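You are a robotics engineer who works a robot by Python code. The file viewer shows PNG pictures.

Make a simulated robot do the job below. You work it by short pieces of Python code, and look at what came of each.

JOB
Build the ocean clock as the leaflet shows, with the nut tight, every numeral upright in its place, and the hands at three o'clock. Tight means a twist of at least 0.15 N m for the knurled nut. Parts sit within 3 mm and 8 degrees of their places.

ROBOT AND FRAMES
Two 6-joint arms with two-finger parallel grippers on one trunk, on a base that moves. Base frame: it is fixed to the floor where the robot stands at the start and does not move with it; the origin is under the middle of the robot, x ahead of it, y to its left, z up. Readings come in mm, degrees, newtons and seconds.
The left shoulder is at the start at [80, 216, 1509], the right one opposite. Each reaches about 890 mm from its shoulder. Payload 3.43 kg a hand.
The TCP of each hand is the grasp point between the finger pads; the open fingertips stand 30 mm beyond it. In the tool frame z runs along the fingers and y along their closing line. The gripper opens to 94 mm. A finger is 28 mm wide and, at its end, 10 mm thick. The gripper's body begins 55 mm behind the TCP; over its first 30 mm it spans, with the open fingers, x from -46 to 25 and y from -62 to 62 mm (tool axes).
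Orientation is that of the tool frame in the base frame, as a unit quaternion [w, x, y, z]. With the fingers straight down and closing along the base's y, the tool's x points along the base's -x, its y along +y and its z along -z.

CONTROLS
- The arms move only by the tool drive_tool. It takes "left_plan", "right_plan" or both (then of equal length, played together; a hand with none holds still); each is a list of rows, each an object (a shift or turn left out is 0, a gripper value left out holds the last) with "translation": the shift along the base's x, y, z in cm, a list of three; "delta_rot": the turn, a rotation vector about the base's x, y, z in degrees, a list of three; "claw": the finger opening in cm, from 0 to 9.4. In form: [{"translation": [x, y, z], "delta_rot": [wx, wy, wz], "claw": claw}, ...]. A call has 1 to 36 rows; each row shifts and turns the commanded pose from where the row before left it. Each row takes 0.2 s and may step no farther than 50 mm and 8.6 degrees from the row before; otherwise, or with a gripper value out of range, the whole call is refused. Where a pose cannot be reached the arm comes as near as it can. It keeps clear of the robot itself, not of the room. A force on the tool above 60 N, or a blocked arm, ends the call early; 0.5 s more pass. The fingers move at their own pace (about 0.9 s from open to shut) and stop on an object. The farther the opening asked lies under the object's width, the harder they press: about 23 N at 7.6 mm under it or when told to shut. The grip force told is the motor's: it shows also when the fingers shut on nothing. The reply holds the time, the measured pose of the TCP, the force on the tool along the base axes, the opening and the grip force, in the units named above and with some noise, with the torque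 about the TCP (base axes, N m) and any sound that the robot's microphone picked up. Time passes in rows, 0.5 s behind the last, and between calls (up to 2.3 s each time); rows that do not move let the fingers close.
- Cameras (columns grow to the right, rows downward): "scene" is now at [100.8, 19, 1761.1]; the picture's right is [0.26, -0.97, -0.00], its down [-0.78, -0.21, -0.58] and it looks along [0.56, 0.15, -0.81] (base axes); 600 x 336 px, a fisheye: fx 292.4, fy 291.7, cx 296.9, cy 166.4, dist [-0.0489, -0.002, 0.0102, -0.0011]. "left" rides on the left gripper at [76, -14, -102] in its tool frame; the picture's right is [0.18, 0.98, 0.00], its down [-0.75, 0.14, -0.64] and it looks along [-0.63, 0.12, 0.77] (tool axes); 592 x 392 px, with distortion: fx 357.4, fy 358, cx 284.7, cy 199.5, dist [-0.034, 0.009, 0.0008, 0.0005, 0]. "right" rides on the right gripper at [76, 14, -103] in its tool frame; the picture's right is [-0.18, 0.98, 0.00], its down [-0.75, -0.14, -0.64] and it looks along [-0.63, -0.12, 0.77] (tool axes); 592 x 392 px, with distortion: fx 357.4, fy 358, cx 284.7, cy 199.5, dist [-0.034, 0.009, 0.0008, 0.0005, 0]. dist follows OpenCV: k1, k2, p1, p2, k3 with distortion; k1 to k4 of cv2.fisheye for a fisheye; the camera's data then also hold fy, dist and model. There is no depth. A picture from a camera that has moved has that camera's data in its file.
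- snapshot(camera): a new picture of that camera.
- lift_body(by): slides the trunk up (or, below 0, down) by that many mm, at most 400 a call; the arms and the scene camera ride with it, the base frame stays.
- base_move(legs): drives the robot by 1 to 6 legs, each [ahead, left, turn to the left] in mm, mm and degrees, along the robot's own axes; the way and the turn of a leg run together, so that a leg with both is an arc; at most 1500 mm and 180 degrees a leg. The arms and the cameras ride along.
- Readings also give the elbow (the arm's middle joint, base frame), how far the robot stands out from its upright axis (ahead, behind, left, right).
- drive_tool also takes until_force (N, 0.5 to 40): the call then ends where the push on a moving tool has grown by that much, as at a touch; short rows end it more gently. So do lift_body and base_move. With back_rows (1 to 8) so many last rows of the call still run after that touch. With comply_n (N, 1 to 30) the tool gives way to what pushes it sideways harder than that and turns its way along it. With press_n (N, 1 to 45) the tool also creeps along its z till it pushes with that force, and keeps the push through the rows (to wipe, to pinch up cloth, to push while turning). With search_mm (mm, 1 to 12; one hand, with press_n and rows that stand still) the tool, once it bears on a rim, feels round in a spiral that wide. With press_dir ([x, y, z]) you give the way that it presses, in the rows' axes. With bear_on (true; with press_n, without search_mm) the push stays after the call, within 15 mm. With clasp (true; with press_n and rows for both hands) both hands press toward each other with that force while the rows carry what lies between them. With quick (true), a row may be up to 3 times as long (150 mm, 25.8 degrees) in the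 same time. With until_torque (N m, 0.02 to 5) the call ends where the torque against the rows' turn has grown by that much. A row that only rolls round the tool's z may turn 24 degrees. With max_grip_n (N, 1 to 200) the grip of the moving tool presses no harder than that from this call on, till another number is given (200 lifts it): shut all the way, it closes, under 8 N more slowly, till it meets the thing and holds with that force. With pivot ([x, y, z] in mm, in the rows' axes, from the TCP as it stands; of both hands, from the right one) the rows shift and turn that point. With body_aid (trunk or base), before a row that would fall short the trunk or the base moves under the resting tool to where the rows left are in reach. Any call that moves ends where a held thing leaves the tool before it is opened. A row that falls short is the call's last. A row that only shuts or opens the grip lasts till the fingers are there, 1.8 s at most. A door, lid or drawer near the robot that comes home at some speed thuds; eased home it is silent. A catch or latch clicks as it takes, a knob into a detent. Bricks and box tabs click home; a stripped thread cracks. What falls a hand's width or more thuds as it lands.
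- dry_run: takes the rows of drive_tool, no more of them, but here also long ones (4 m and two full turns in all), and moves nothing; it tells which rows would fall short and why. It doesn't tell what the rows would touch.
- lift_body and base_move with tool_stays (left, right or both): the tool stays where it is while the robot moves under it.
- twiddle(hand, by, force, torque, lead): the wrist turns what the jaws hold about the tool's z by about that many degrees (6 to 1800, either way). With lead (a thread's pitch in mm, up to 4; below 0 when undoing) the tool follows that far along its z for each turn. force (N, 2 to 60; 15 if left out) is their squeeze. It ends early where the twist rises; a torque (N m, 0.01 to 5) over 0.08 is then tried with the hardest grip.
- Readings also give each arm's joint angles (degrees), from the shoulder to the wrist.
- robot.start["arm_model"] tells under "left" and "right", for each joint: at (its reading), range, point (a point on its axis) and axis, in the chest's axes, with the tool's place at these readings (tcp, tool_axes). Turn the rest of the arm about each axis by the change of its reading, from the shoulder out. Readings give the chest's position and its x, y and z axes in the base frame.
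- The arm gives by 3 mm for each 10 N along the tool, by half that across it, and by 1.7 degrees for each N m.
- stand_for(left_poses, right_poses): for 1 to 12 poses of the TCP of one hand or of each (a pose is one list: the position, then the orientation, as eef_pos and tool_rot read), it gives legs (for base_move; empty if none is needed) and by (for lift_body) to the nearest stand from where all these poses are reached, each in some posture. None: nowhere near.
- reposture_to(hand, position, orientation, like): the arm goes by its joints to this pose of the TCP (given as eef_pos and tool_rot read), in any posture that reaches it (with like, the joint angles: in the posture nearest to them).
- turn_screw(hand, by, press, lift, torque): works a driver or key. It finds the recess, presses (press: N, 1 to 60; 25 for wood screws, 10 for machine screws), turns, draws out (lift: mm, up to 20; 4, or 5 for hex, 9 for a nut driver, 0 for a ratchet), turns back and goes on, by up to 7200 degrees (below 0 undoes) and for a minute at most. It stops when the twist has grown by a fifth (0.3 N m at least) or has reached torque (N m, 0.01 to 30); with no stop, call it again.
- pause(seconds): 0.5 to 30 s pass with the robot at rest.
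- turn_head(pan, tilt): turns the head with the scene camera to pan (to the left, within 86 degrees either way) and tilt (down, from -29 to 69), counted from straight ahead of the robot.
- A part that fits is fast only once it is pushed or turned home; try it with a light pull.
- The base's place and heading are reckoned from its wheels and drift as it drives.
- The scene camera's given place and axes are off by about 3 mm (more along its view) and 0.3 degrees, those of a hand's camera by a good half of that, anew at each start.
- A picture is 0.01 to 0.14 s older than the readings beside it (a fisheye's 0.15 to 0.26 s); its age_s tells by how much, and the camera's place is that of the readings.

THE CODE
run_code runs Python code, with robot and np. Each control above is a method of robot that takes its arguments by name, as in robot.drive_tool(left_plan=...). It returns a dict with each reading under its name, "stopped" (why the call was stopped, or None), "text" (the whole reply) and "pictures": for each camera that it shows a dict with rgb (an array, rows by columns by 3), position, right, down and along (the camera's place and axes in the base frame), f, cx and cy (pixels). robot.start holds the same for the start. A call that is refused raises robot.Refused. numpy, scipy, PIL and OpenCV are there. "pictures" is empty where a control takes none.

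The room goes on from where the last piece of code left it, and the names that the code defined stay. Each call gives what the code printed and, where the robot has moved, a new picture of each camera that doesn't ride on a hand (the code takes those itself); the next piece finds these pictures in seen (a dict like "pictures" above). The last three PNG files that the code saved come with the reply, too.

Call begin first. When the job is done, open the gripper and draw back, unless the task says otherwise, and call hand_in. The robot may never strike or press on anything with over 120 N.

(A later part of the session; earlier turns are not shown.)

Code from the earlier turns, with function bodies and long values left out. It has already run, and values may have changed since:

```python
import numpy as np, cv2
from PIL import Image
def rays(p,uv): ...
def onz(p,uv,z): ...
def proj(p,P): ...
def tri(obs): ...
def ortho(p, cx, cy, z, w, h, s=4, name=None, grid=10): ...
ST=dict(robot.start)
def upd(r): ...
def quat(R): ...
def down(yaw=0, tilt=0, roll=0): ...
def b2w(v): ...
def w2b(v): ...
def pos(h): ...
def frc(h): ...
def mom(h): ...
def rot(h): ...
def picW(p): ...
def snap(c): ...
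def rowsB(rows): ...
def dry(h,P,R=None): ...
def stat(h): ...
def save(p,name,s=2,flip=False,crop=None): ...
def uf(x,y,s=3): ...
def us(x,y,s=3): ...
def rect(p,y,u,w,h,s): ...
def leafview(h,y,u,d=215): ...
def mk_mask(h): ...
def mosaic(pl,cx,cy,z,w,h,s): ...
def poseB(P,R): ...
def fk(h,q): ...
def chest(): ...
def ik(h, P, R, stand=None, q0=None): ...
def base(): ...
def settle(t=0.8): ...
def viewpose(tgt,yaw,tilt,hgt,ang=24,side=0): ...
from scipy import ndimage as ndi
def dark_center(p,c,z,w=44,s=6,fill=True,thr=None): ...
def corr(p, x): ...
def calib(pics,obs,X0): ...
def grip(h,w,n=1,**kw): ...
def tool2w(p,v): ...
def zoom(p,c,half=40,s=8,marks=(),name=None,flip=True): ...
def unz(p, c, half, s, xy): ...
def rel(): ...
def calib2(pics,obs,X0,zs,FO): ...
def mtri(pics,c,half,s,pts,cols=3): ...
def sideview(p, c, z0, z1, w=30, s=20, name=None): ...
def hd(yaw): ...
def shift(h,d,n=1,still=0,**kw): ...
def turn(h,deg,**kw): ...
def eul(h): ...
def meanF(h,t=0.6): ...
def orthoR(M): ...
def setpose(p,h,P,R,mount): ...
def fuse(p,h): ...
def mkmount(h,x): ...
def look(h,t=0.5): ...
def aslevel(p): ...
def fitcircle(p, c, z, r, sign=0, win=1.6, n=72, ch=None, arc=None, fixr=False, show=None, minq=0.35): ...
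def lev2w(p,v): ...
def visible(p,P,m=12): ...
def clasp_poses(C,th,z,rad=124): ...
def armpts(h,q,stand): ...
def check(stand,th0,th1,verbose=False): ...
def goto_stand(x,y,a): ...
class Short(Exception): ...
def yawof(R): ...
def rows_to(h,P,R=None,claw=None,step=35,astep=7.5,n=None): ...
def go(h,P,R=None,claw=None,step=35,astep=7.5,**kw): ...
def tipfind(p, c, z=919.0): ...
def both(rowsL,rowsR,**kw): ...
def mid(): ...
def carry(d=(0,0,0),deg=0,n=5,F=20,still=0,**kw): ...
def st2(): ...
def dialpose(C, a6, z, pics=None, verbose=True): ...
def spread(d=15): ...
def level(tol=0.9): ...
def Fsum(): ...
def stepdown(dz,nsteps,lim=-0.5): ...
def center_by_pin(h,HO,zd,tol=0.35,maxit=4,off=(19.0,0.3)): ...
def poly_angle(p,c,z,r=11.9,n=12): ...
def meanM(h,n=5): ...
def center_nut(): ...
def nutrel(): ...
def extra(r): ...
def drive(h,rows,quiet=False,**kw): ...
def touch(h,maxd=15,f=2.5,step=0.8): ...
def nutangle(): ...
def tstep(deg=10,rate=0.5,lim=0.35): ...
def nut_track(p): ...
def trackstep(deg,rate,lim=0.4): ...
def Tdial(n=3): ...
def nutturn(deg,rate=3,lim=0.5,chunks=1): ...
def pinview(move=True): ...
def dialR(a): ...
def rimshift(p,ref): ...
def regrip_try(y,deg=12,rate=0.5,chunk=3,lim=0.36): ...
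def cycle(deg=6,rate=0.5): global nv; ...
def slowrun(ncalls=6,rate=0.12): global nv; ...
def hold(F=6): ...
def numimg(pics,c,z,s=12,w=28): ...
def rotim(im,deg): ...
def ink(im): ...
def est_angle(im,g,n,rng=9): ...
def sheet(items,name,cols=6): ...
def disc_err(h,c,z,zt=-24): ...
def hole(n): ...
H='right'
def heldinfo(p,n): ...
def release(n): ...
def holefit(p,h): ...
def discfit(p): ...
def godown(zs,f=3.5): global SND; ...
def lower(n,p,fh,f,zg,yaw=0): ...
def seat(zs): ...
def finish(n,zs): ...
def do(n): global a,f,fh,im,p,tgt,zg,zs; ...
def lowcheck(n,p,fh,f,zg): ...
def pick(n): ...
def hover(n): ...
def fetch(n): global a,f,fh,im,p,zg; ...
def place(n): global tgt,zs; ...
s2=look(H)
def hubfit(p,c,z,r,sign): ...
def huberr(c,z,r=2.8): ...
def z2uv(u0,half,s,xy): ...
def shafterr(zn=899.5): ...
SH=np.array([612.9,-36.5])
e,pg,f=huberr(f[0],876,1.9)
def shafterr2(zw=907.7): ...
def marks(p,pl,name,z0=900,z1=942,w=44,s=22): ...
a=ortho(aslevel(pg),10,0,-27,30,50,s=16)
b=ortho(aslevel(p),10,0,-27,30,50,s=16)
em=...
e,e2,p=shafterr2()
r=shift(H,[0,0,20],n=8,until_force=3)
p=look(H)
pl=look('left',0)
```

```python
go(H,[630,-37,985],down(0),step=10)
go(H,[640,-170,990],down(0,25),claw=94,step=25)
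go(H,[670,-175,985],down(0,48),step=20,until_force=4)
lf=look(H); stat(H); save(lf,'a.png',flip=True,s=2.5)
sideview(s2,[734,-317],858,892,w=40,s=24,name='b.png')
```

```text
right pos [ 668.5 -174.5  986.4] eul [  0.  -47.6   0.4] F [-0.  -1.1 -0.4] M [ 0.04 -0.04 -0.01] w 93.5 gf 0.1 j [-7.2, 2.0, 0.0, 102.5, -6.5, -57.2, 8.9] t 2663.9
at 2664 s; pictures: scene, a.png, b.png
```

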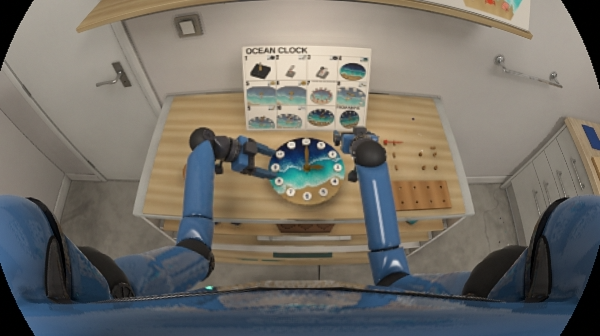

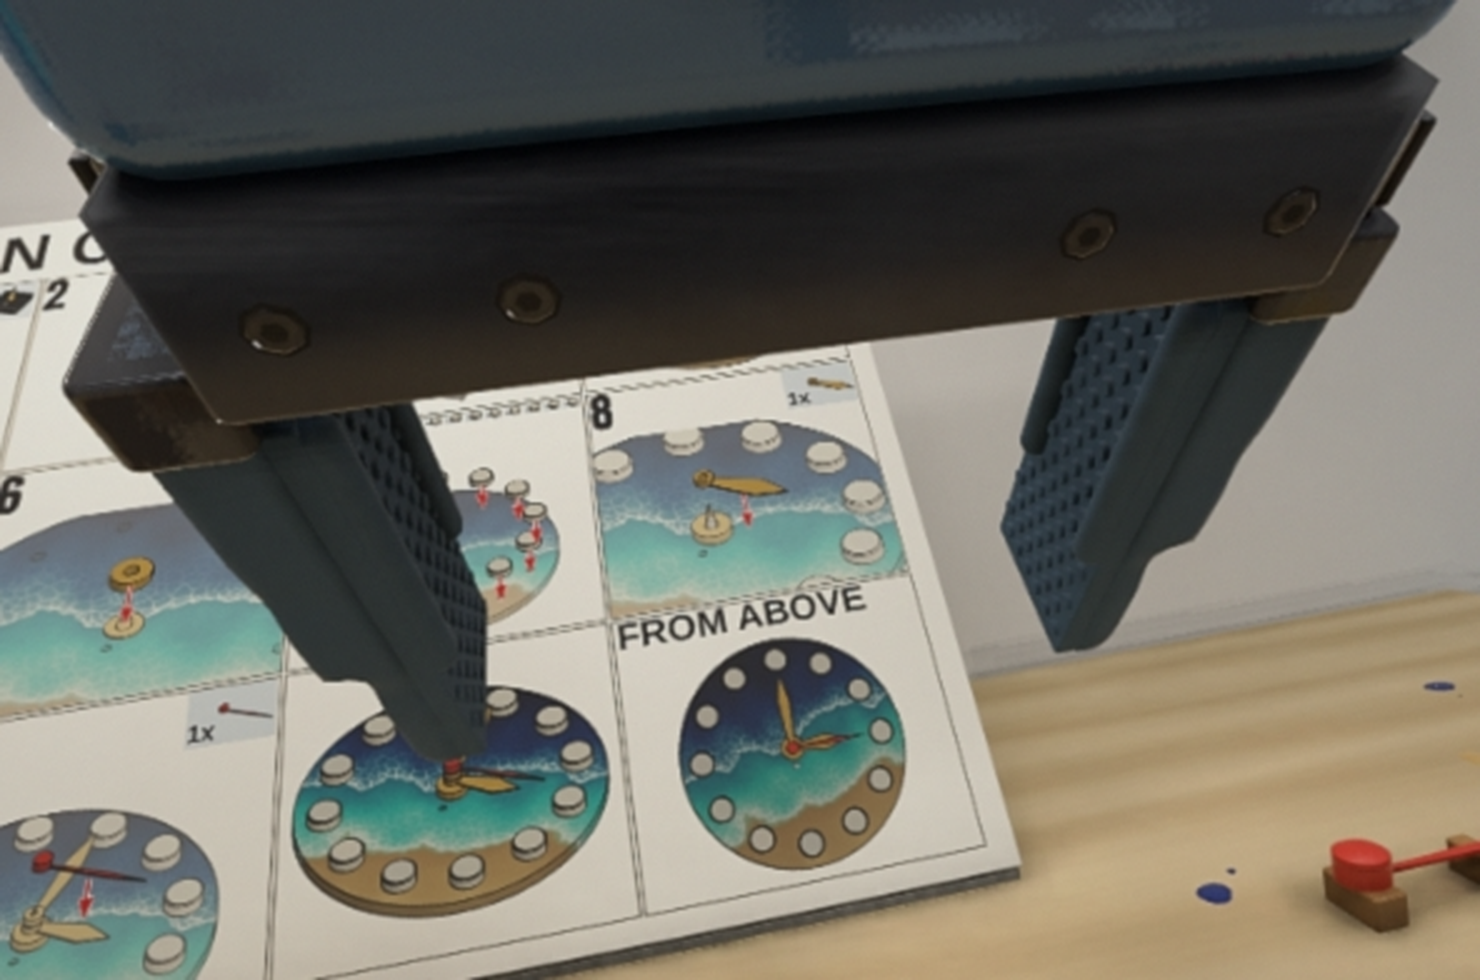

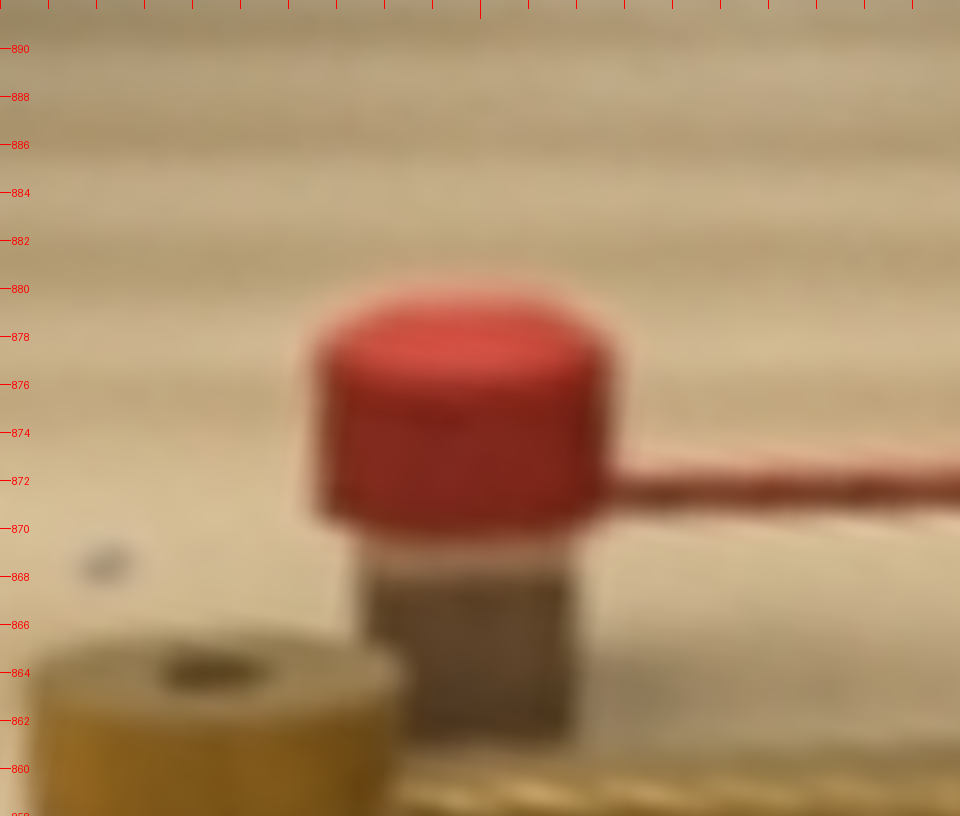

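```python
go(H,[650,-230,985],down(-20,15),claw=27,step=20)
go(H,[700,-317,960],down(-90),step=25)
go(H,[733,-317,935],down(-90),step=15,until_force=4)
go(H,[733,-317,913],down(-90),step=10,until_force=3)
RED=[1,-1,0]
def capfit(p,c,z):
    y=yawof(p['R'])
    # near-side lower edge of the cap (red inside)
    return fitcircle(p,c,z,6.4,sign=-1,win=2.2,arc=(y+105,y+255),ch=RED,fixr=True)
def caperr(c):
    p=look(H); f=capfit(p,c,871)
    e=(f[0]-lev2w(p,[0,0,871-p['P'][2]]))[:2]; print('err',e.round(2),round(f[2],2),f[3],'tcp',p['P'].round(1)); return e,p,f
e,p,f=caperr([733.5,-317]); print(f)
save(p,'a.png',flip=True); ortho(p,734,-348,871.5,100,40,s=10,name='b.png',grid=5)
```

```text
err [ 0.67 -0.79] 0.05 72 tcp [ 733.5 -317.3  913.6]
(array([ 734.28651688, -317.67660009,  871.        ]), 6.4, 0.048230698195015353, 72)
at 2672 s; pictures: scene, a.png, b.png
```

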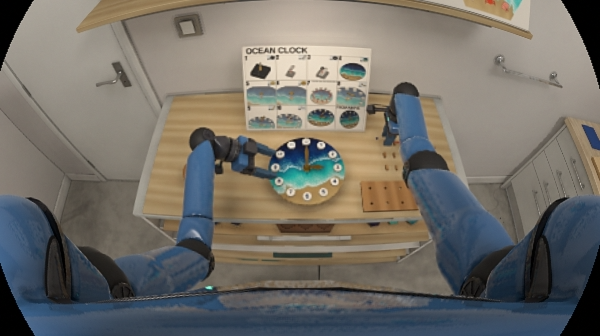

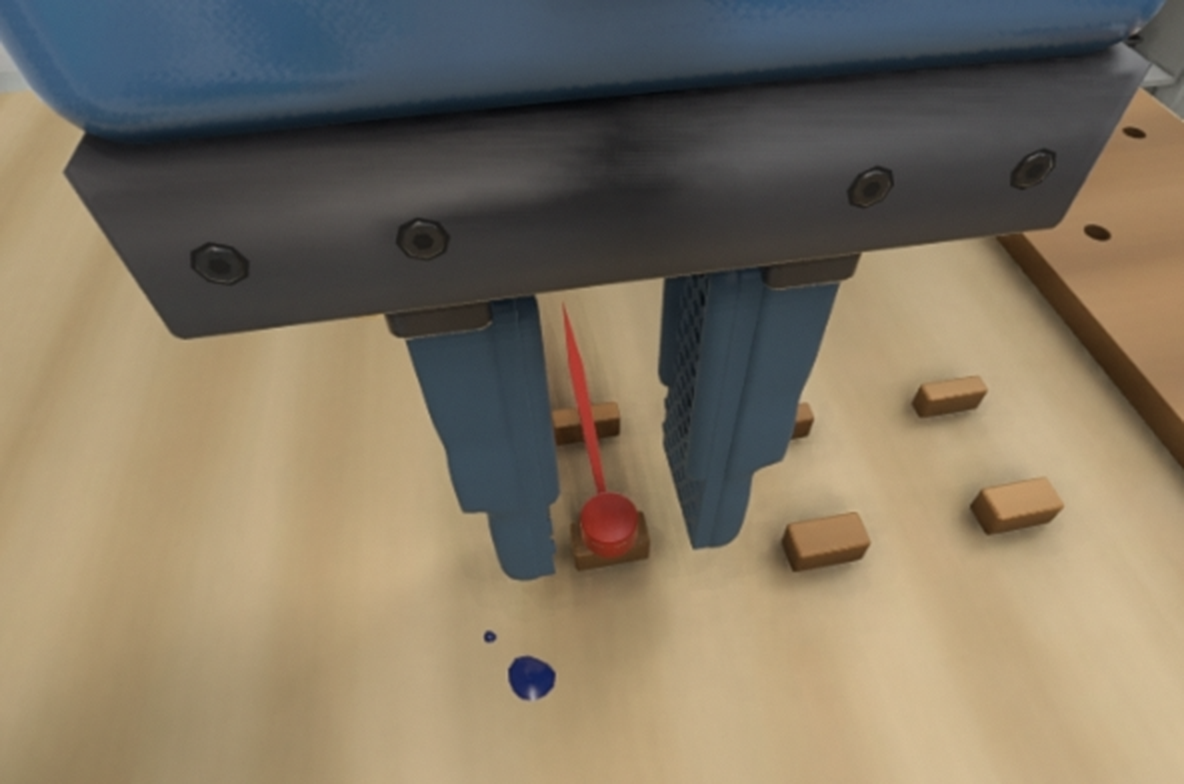

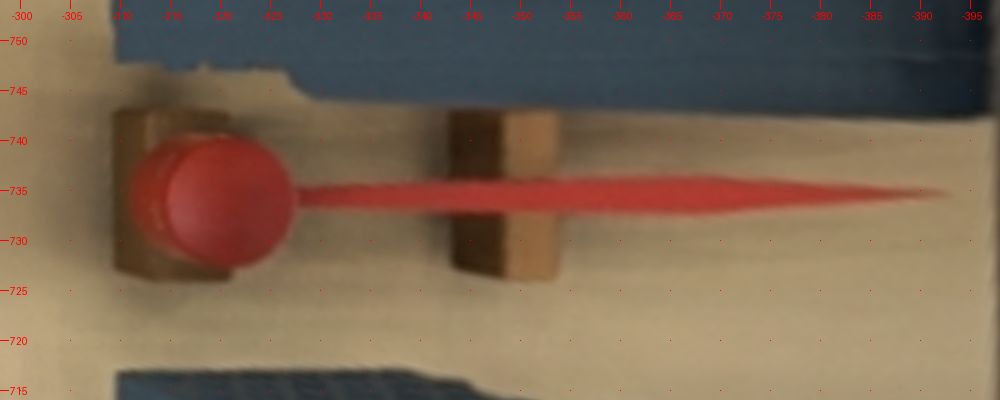

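```python
shift(H,[0.6,-0.7,0]); e,p,f=caperr(f[0]); assert np.abs(e).max()<1.8
t=touch(H,25,2.5,0.8); print(t); settle(0.5); stat(H); zt=pos(H)[2]
shift(H,[0,0,9.6],n=3); grip(H,19.5)
for i in range(3):
    e,p,f=caperr(f[0]); dz=zt+9.6-p['P'][2]
    if np.linalg.norm(e)<0.8 and abs(dz)<0.9: break
    shift(H,[e[0]*.7,e[1]*.7,dz*.6])
grip(H,0,max_grip_n=14); settle(0.5); stat(H)
e,pg,f=caperr(f[0]); zg=pg['P'][2]
assert 11<ST['right_gripper_width']<13.5
shift(H,[0,0,8],n=4,until_force=4); p=look(H); stat(H)
a=ortho(aslevel(pg),20,0,-29,30,80,s=12); b=ortho(aslevel(p),20,0,-29,30,80,s=12); Image.fromarray(np.hstack([a,b])).save('b.png')
print(capfit(aslevel(pg),[0,0],871-zg),capfit(aslevel(p),[0,0],871-zg))
```

```text
err [-0.58 -1.07] 0.05 72 tcp [ 733.2 -316.1  913.7]
True
right pos [ 734.1 -315.9  892.8] eul [-89.8   0.4   0.2] F [0.5 0.1 1.4] M [-0.01 -0.02 -0.01] w 26.9 gf 0.1 j [9.7, 48.3, 0.0, 24.2, 0.5, -72.3, 80.5] t 2680.3
err [-1.14  0.25] 0.09 72 tcp [ 734.5 -318.2  902.1]
err [-0.5  -0.14] 0.05 72 tcp [ 733.7 -317.9  902.3]
right pos [ 732.7 -318.   902.3] eul [-89.8   0.5   0.1] F [-0.4  0.1  0.9] M [-0.    0.04 -0.04] w 12.4 gf 12.2 j [9.8, 45.8, 0.0, 31.0, 0.5, -76.8, 80.4] t 2684.6
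err [-0.05  0.17] 0.13 72 tcp [ 733.7 -317.7  902.4]
right pos [ 733.2 -316.9  911.2] eul [-89.8   0.5   0.1] F [ 0.1  0.1 -0.8] M [-0.02  0.02  0.02] w 12.4 gf 12.3 j [9.7, 44.7, 0.0, 34.6, 0.5, -79.3, 80.5] t 2686.9
(array([ -0.19411314,  -0.03902951, -31.42834999]), 6.4, 0.13402483113317798, 72) (array([ -0.23044724,   0.06659327, -31.42834999]), 6.4, 0.06749689392775293, 72)
at 2687 s; pictures: scene, b.png
```

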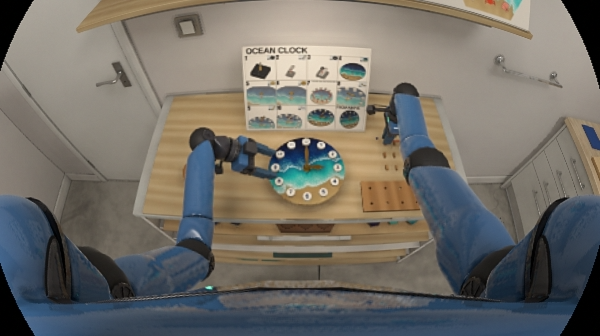

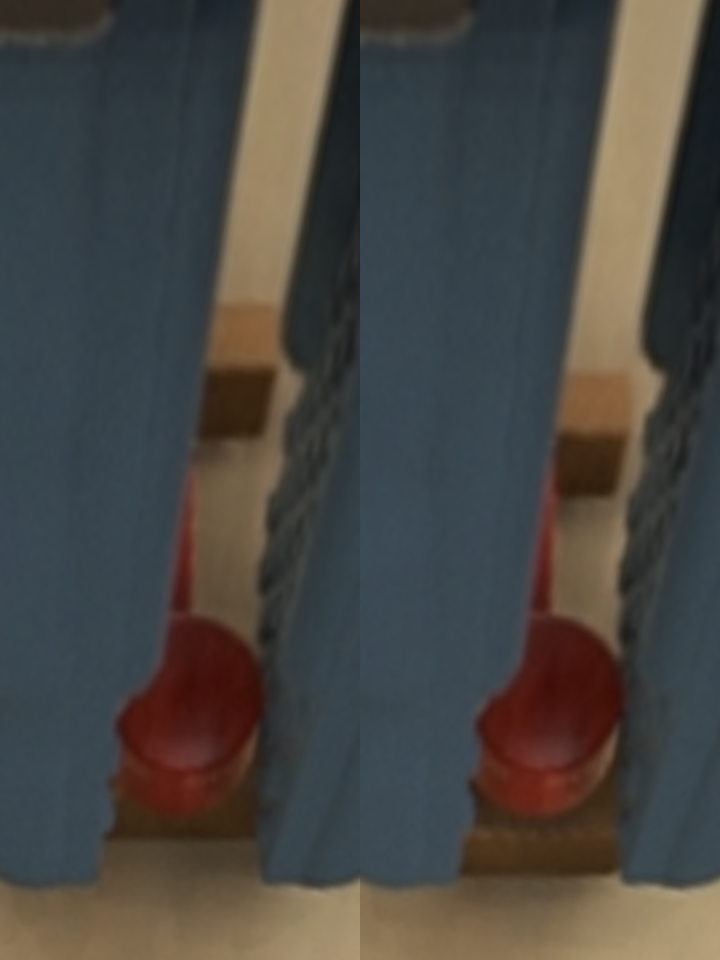

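```python
go(H,[728,-317,960],down(-90),step=15)
go(H,[660,-280,978],down(-90),step=25)
go('left',[600,105,975],down(-85,48),step=15)
go('left',[520,80,975],down(-45,45),step=20)
go('left',[503,45,950],down(-37,50),step=15,until_force=4)
go(H,[613,-110,978],down(-90),step=25)
go(H,[613,-37,978],down(-90),step=20)
go(H,[613,-37,962],down(-90),step=8,until_force=4)
p=look(H); pl=look('left',0); stat(H); stat('left')
save(p,'a.png',flip=True); sideview(pl,[613,-37.5],888,942,w=70,s=15,name='b.png')
zoom(p,[613,-37.5,918],32,13,name='c.png')
```

```text
right pos [613.2 -38.  961.6] eul [-90.1  -0.3   0. ] F [-0.7 -0.8 -0.7] M [ 0.02 -0.03 -0.02] w 12.4 gf 12.7 j [-21.9, 23.5, 0.0, 80.7, -0.4, -104.3, 112.4] t 2699.9
left pos [505.3  46.4 951. ] eul [-37.4 -50.    0.3] F [0.1 0.4 0.2] M [-0.01 -0.02  0.01] w 69.4 gf 0.1 j [-16.6, -18.8, 0.0, 114.6, 21.0, -49.7, -28.0] t 2699.9
at 2700 s; pictures: scene, a.png, b.png, c.png
```

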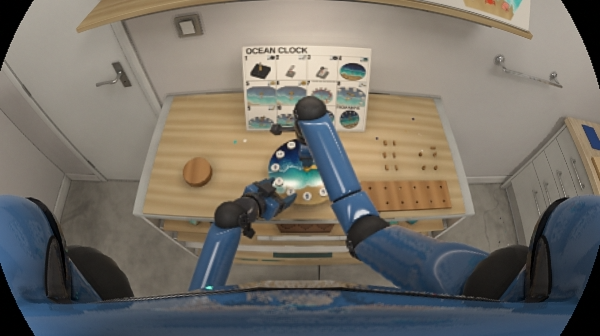

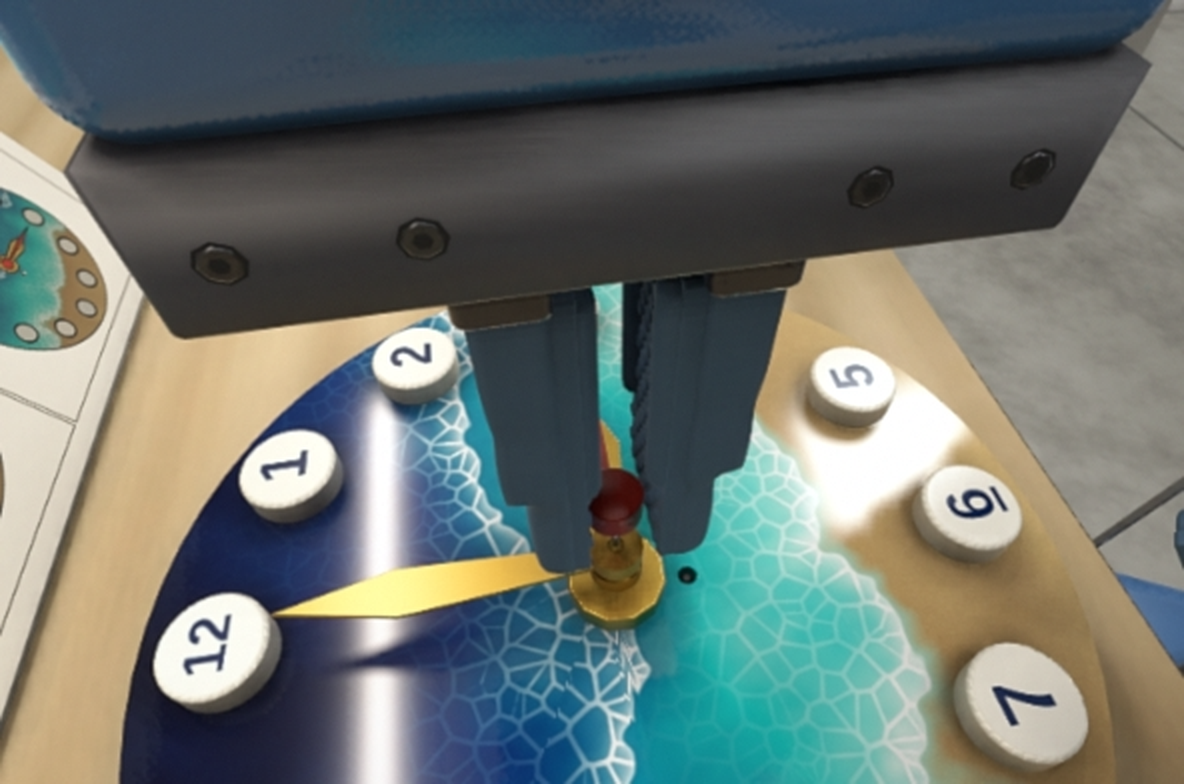

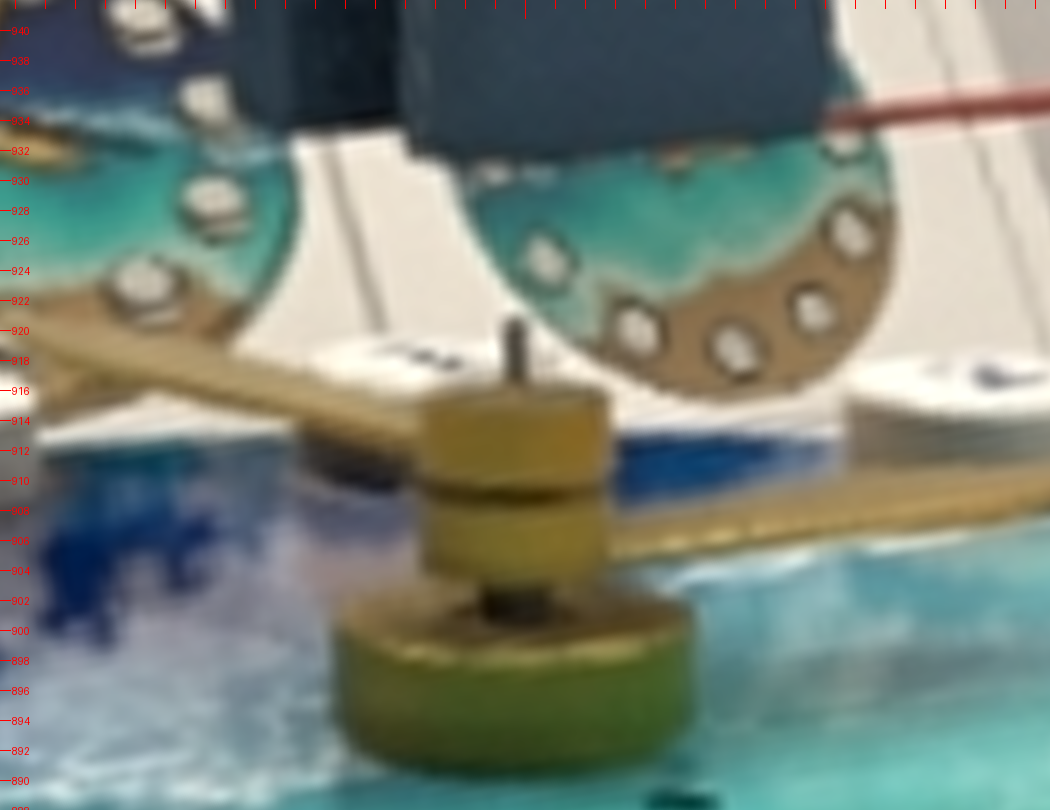

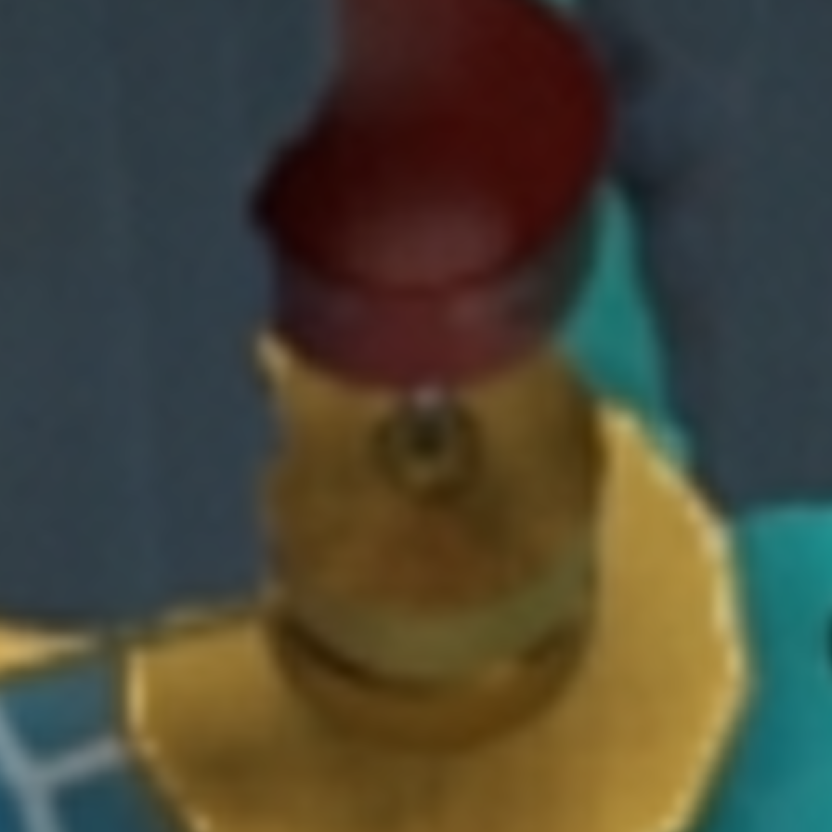

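```python
HUBL=np.array([-0.22,0.05,-31.4])
def lefterr(pl,p):
    s=15; zt=p['P'][2]-29.5
    d=np.array([613,-37.5,0])-[pl['position'][0],pl['position'][1],0]; d/=np.linalg.norm(d); ee=np.array([d[1],-d[0],0])
    def prof(z0,z1):
        t=np.arange(-28,28,0.05); Z=np.linspace(z0,z1,15)
        P=np.array([613,-37.5,0])+t[None,:,None]*ee+Z[:,None,None]*np.array([0,0,1.])
        uv=proj(pl,P.reshape(-1,3)); im=pl['rgb'].astype(float)
        return t,np.stack([ndi.map_coordinates(im[...,c],[uv[:,1],uv[:,0]],order=3).reshape(15,-1).mean(0) for c in range(3)],1)
    def edge(t,g,a,b,sg):
        dd=ndi.gaussian_filter1d(g,6,order=1)*sg; m=(t>a)&(t<b); return t[m][dd[m].argmax()]
    t,v=prof(zt+7,zt+15); g=v.mean(1); L=edge(t,g,-23,-16,-1); R=edge(t,g,17,24,1)
    t,v=prof(896,899.5); g=v[:,2]; l=edge(t,g,-15,-9,-1); r=edge(t,g,9,15,1)
    return (L+R)/2-(l+r)/2-0.4,(L,R,l,r),ee
def caperr2():
    p=look(H); pl=look('left',0); y=yawof(p['R']); hub=lev2w(p,HUBL)
    g=fitcircle(p,SH,902.6,6.4,sign=1,win=2.0,arc=(y+120,y+240),fixr=True,ch=[1,0,0])
    ph=fitcircle(p,SH[:2]-[18.9,0.1],891.2,2.4,sign=1,win=2.2)
    el,info,ee=lefterr(pl,p)
    e=(g[0]-hub)[:2]; e2=(ph[0]+[18.85,0.1,0]-hub)[:2]
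    ey=(-el-e[0]*ee[0])/ee[1]
    print('hub',e.round(2),round(g[2],2),'pinhole',e2.round(2),ph[3],'left',round(el,2),np.round(info,1),'-> y',round(ey,2),'tcp',p['P'].round(1),'F',frc(H).round(1))
    return np.array([e[0],ey]),e,p,pl
em,e,p,pl=caperr2()
shift(H,[0,0.9,-9],n=4,until_force=3)
em,e,p,pl=caperr2()
sideview(pl,[613,-37.5],888,942,w=70,s=15,name='b.png'); zoom(p,[613,-37.5,914],30,14,name='c.png')
```

```text
hub [-0.57 -0.06] 0.04 pinhole [-0.71  0.21] 72 left 0.55 [-20.2  20.5 -12.9  11.2] -> y 1.05 tcp [612.8 -37.9 961.8] F [-0.2  0.1 -0.2]
hub [-0.73 -0.16] 0.36 pinhole [ 0.26 -2.62] 33 left 1.43 [-22.   23.9 -12.9  11.2] -> y 2.22 tcp [612.4 -35.1 952.5] F [ 0.8  0.6 -0.1]
at 2702 s; pictures: scene, b.png, c.png
```

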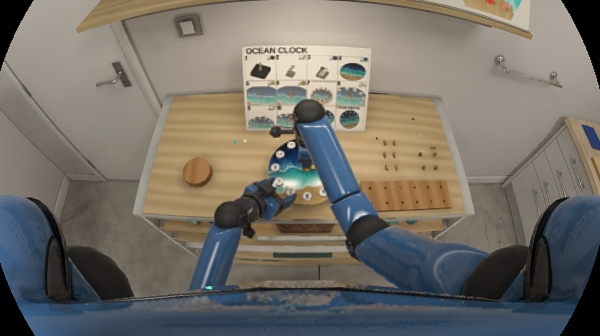

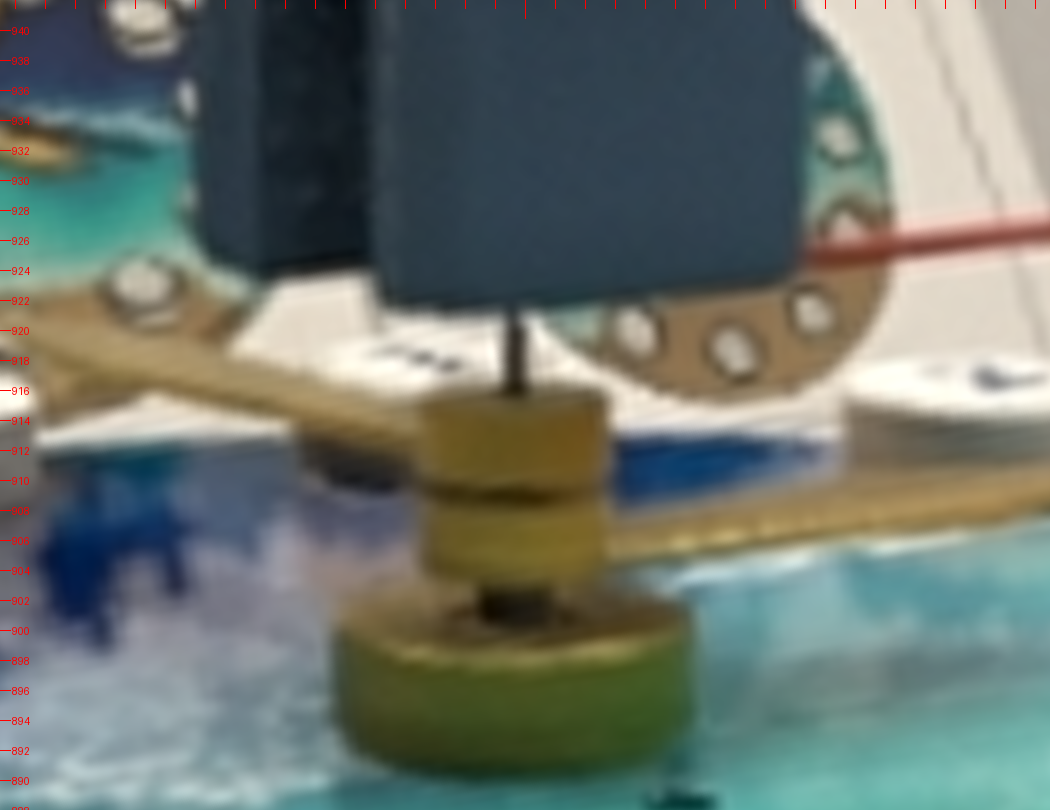

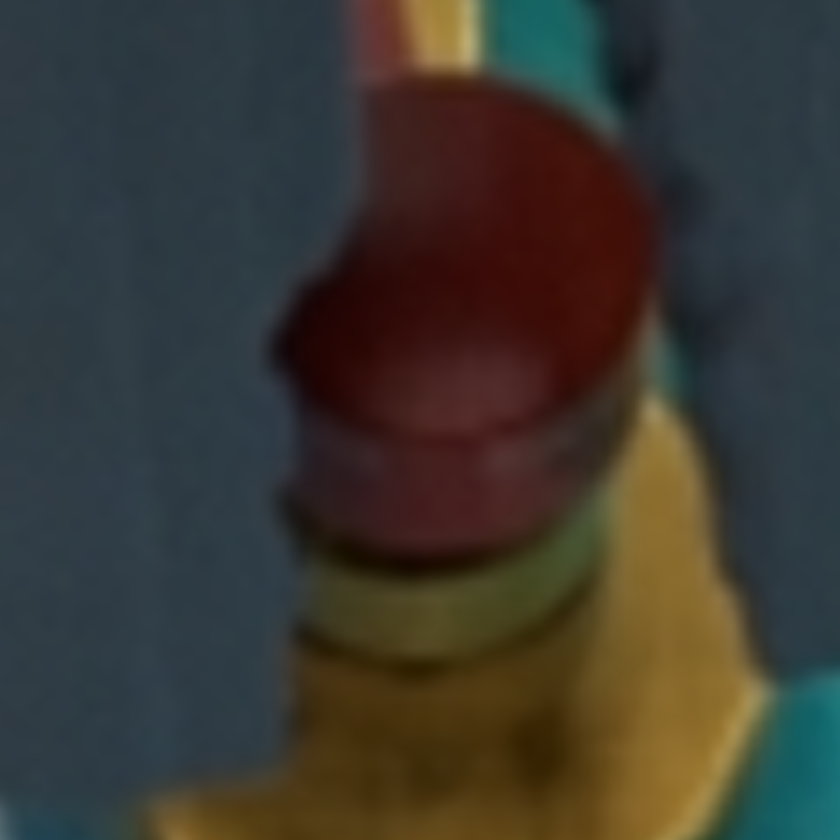

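```python
def lefterr(pl,p):
    zt=p['P'][2]-29.5
    d=np.array([613,-37.5,0])-[pl['position'][0],pl['position'][1],0]; d/=np.linalg.norm(d); ee=np.array([d[1],-d[0],0])
    def prof(z0,z1):
        t=np.arange(-30,30,0.05); Z=np.linspace(z0,z1,25)
        P=np.array([613,-37.5,0])+t[None,:,None]*ee+Z[:,None,None]*np.array([0,0,1.])
        uv=proj(pl,P.reshape(-1,3)); im=pl['rgb'].astype(float)
        return t,np.stack([np.median(ndi.map_coordinates(im[...,c],[uv[:,1],uv[:,0]],order=3).reshape(25,-1),0) for c in range(3)],1)
    def edge(t,g,a,b,sg):
        dd=ndi.gaussian_filter1d(g,6,order=1)*sg; m=(t>a)&(t<b); return t[m][dd[m].argmax()]
    t,v=prof(zt+7,zt+17); g=v[:,1]; L=edge(t,g,-23.5,-17,-1); R=edge(t,g,L+39,L+42,1)
    t,v=prof(896,899.5); g=v[:,2]; l=edge(t,g,-15,-9,-1); r=edge(t,g,9,15,1)
    return (L+R)/2-(l+r)/2-0.4,(L,R,l,r),ee
def caperr2(pp=None):
    p,pl=pp or (look(H),look('left',0)); y=yawof(p['R']); hub=lev2w(p,HUBL)
    gs=[fitcircle(p,hub[:2]+[0,dy],909.2,6.3,sign=-1,win=1.0,arc=(y+135,y+235),fixr=True,ch=[0,1,0],n=40) for dy in(-2,-1,0,1,2)]
    gs=[g for g in gs if g[3]>30]; g=min(gs,key=lambda g:g[2])
    el,info,ee=lefterr(pl,p)
    e=(g[0]-hub)[:2]
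    ey=(-el-e[0]*ee[0])/ee[1]
    print('hub',e.round(2),round(g[2],2),'left',round(el,2),np.round(info,1),'-> y',round(ey,2),'tcp',p['P'].round(1),'F',frc(H).round(1))
    return np.array([e[0],ey]),e,p,pl
em,e,p,pl=caperr2((p,pl))
shift(H,[0.6,-2.0,0.5])
em,e,p,pl=caperr2()
sideview(pl,[613,-37.5],888,942,w=70,s=15,name='b.png'); zoom(p,[613,-37.5,914],30,14,name='c.png')
```

```text
hub [ 0.34 -2.69] 0.04 left -1.08 [-22.2  19.  -12.9  11.1] -> y -1.53 tcp [612.4 -35.1 952.5] F [ 0.8  0.6 -0.1]
hub [ 0.23 -0.72] 0.04 left 0.5 [-20.4  20.4 -12.9  11.1] -> y 0.45 tcp [612.  -36.6 953.1] F [ 1.3 -0.4 -1.4]
at 2703 s; pictures: scene, b.png, c.png
```

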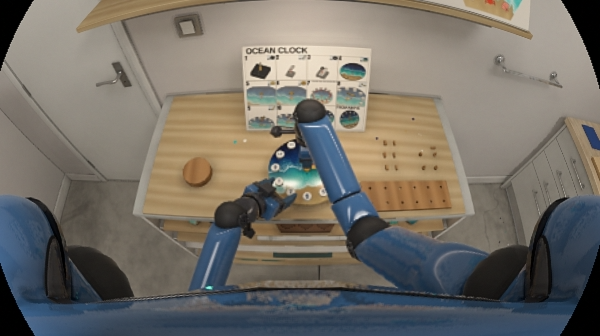

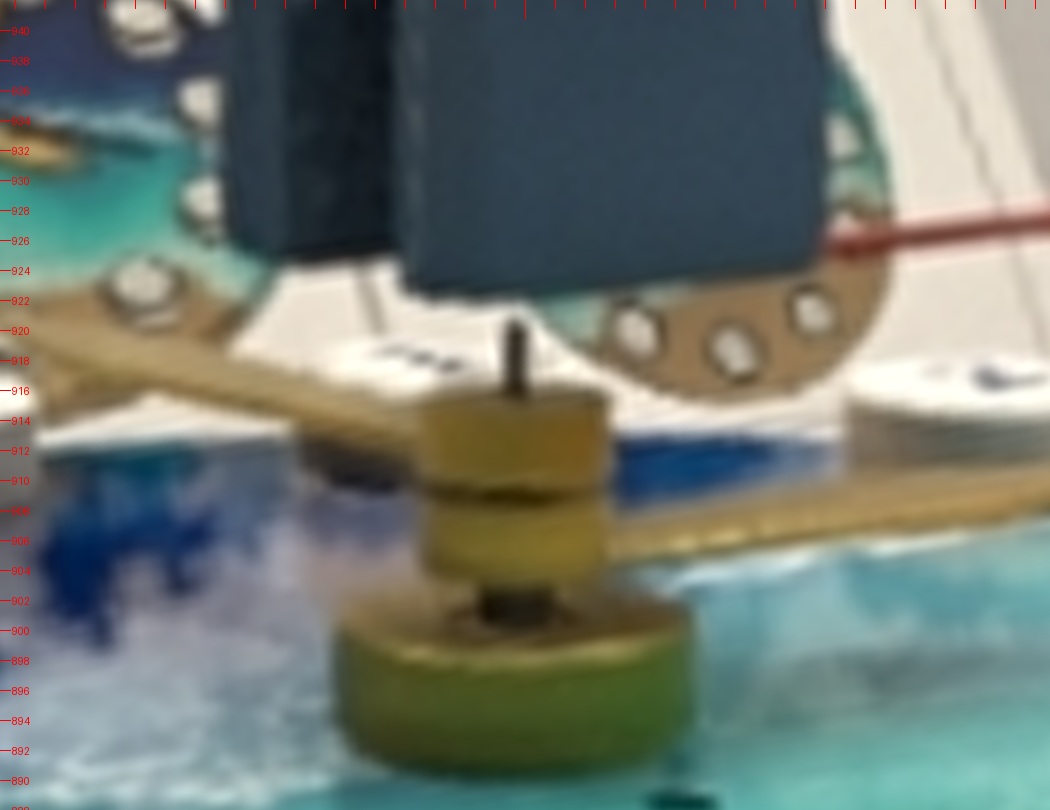

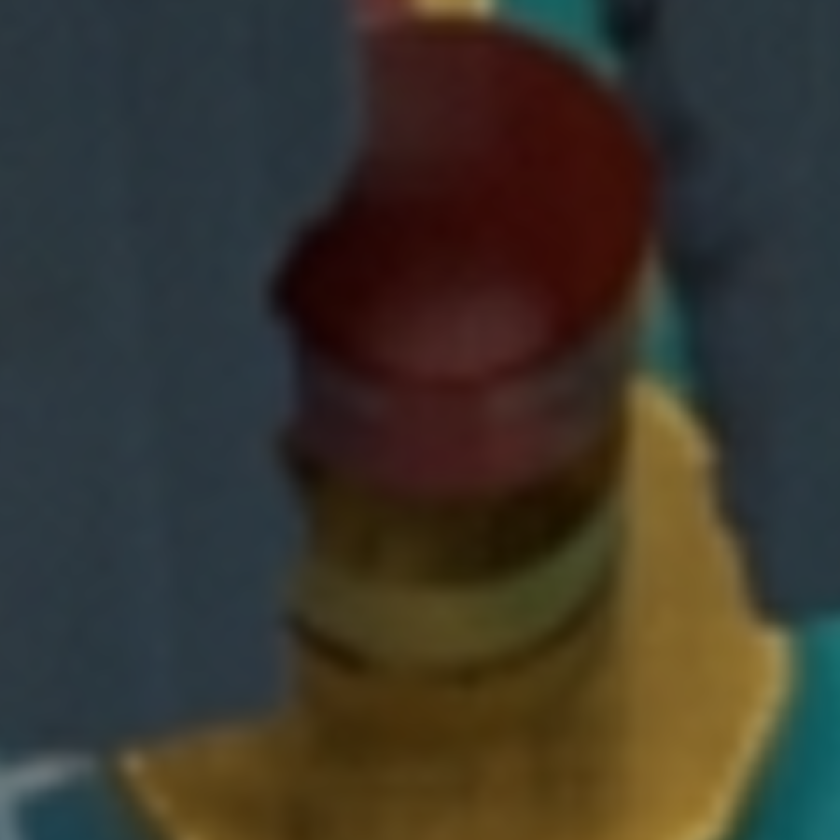

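```python
r=shift(H,[0.15,0,-8.5],n=21,until_force=3.5,quiet=True); print(r['stopped']); stat(H)
snapd='snap' in r['text']; print(meanF(H),snapd)
try: em,e,p,pl=caperr2()
except Exception as ex: print(ex); p=look(H); pl=look('left',0)
sideview(pl,[613,-37.5],888,942,w=70,s=15,name='b.png'); zoom(p,[613,-37.5,914],30,14,name='c.png')
```

```text
! heard: snap
stopped in row 21 (right hand): the force on the tool changed by as much as was asked; the commanded pose now lies on the row's line, as far along as the tool got
right pos [612.4 -37.1 946.8] eul [-90.1  -0.3   0.2] F [ 2.2 -0.5  2.5] M [-0.03  0.    0.  ] w 12.4 gf 11.8 j [-21.9, 23.2, 0.0, 78.6, -0.3, -101.7, 112.5] t 2707.9
[ 0.62936511 -0.57784043  4.3       ] True
hub [ 0.06 -0.08] 0.08 left 0.7 [-20.   20.5 -12.9  11.2] -> y 0.8 tcp [611.8 -37.5 946.9] F [0.  0.1 3.3]
at 2709 s; pictures: scene, b.png, c.png
```

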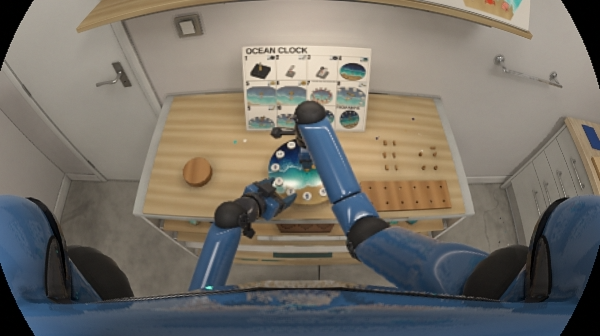

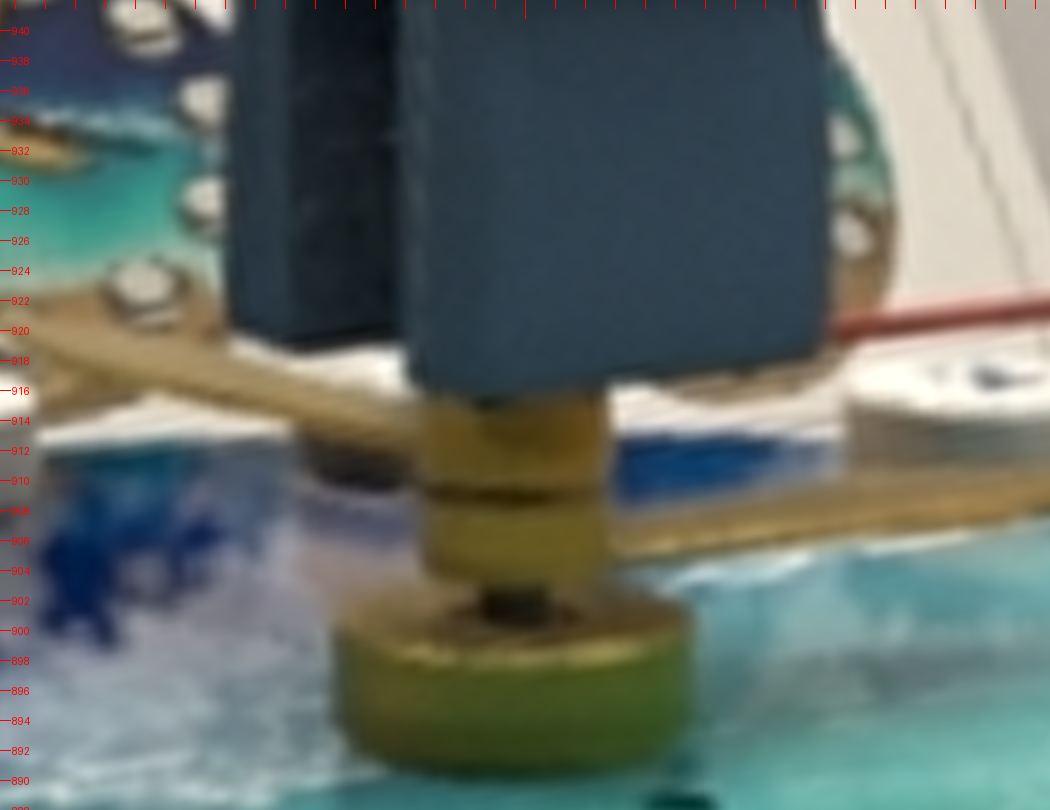

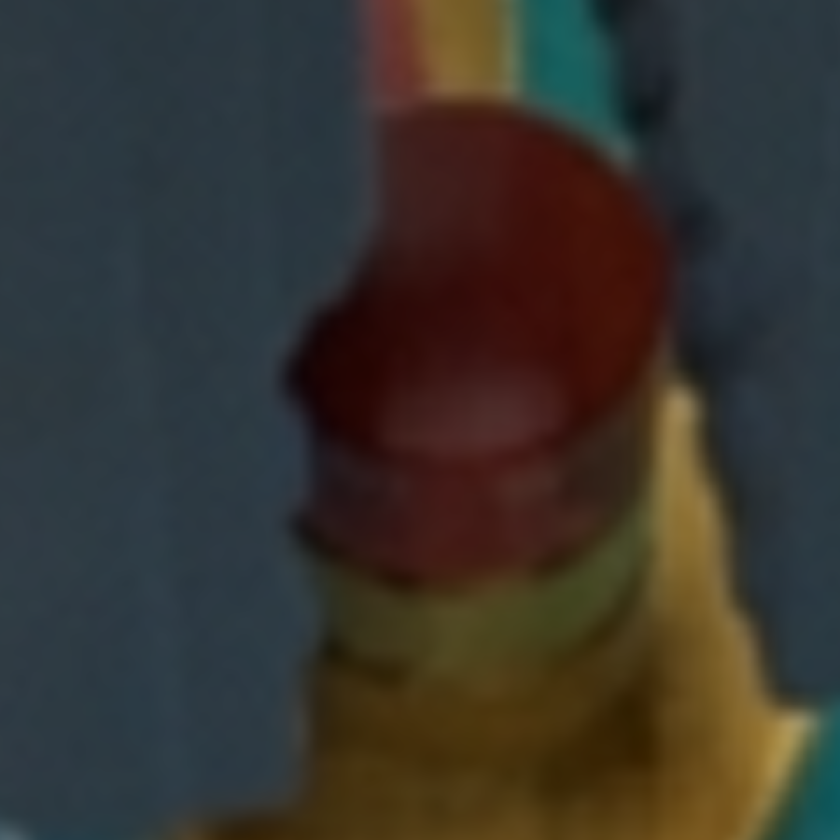

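```python
r=grip(H,28); stat(H)
r=shift(H,[0,0,22],n=9,until_force=3); print(r['stopped'])
go(H,[613,-50,985],down(-90),claw=80,step=10)
p=look(H); pl=look('left',0)
ortho(p,630,-75,917,150,150,s=6,name='a.png'); sideview(pl,[613,-37.5],888,932,w=120,s=10,name='b.png'); save(pl,'c.png',flip=True)
```

```text
right pos [612.7 -36.5 945.5] eul [-90.1  -0.3  -0.4] F [ 0.1 -0.7  0.7] M [-0.04 -0.01  0.01] w 28.4 gf 0.0 j [-21.8, 23.5, 0.0, 77.9, -0.2, -101.9, 112.4] t 2709.5
None
at 2713 s; pictures: scene, a.png, b.png, c.png
```

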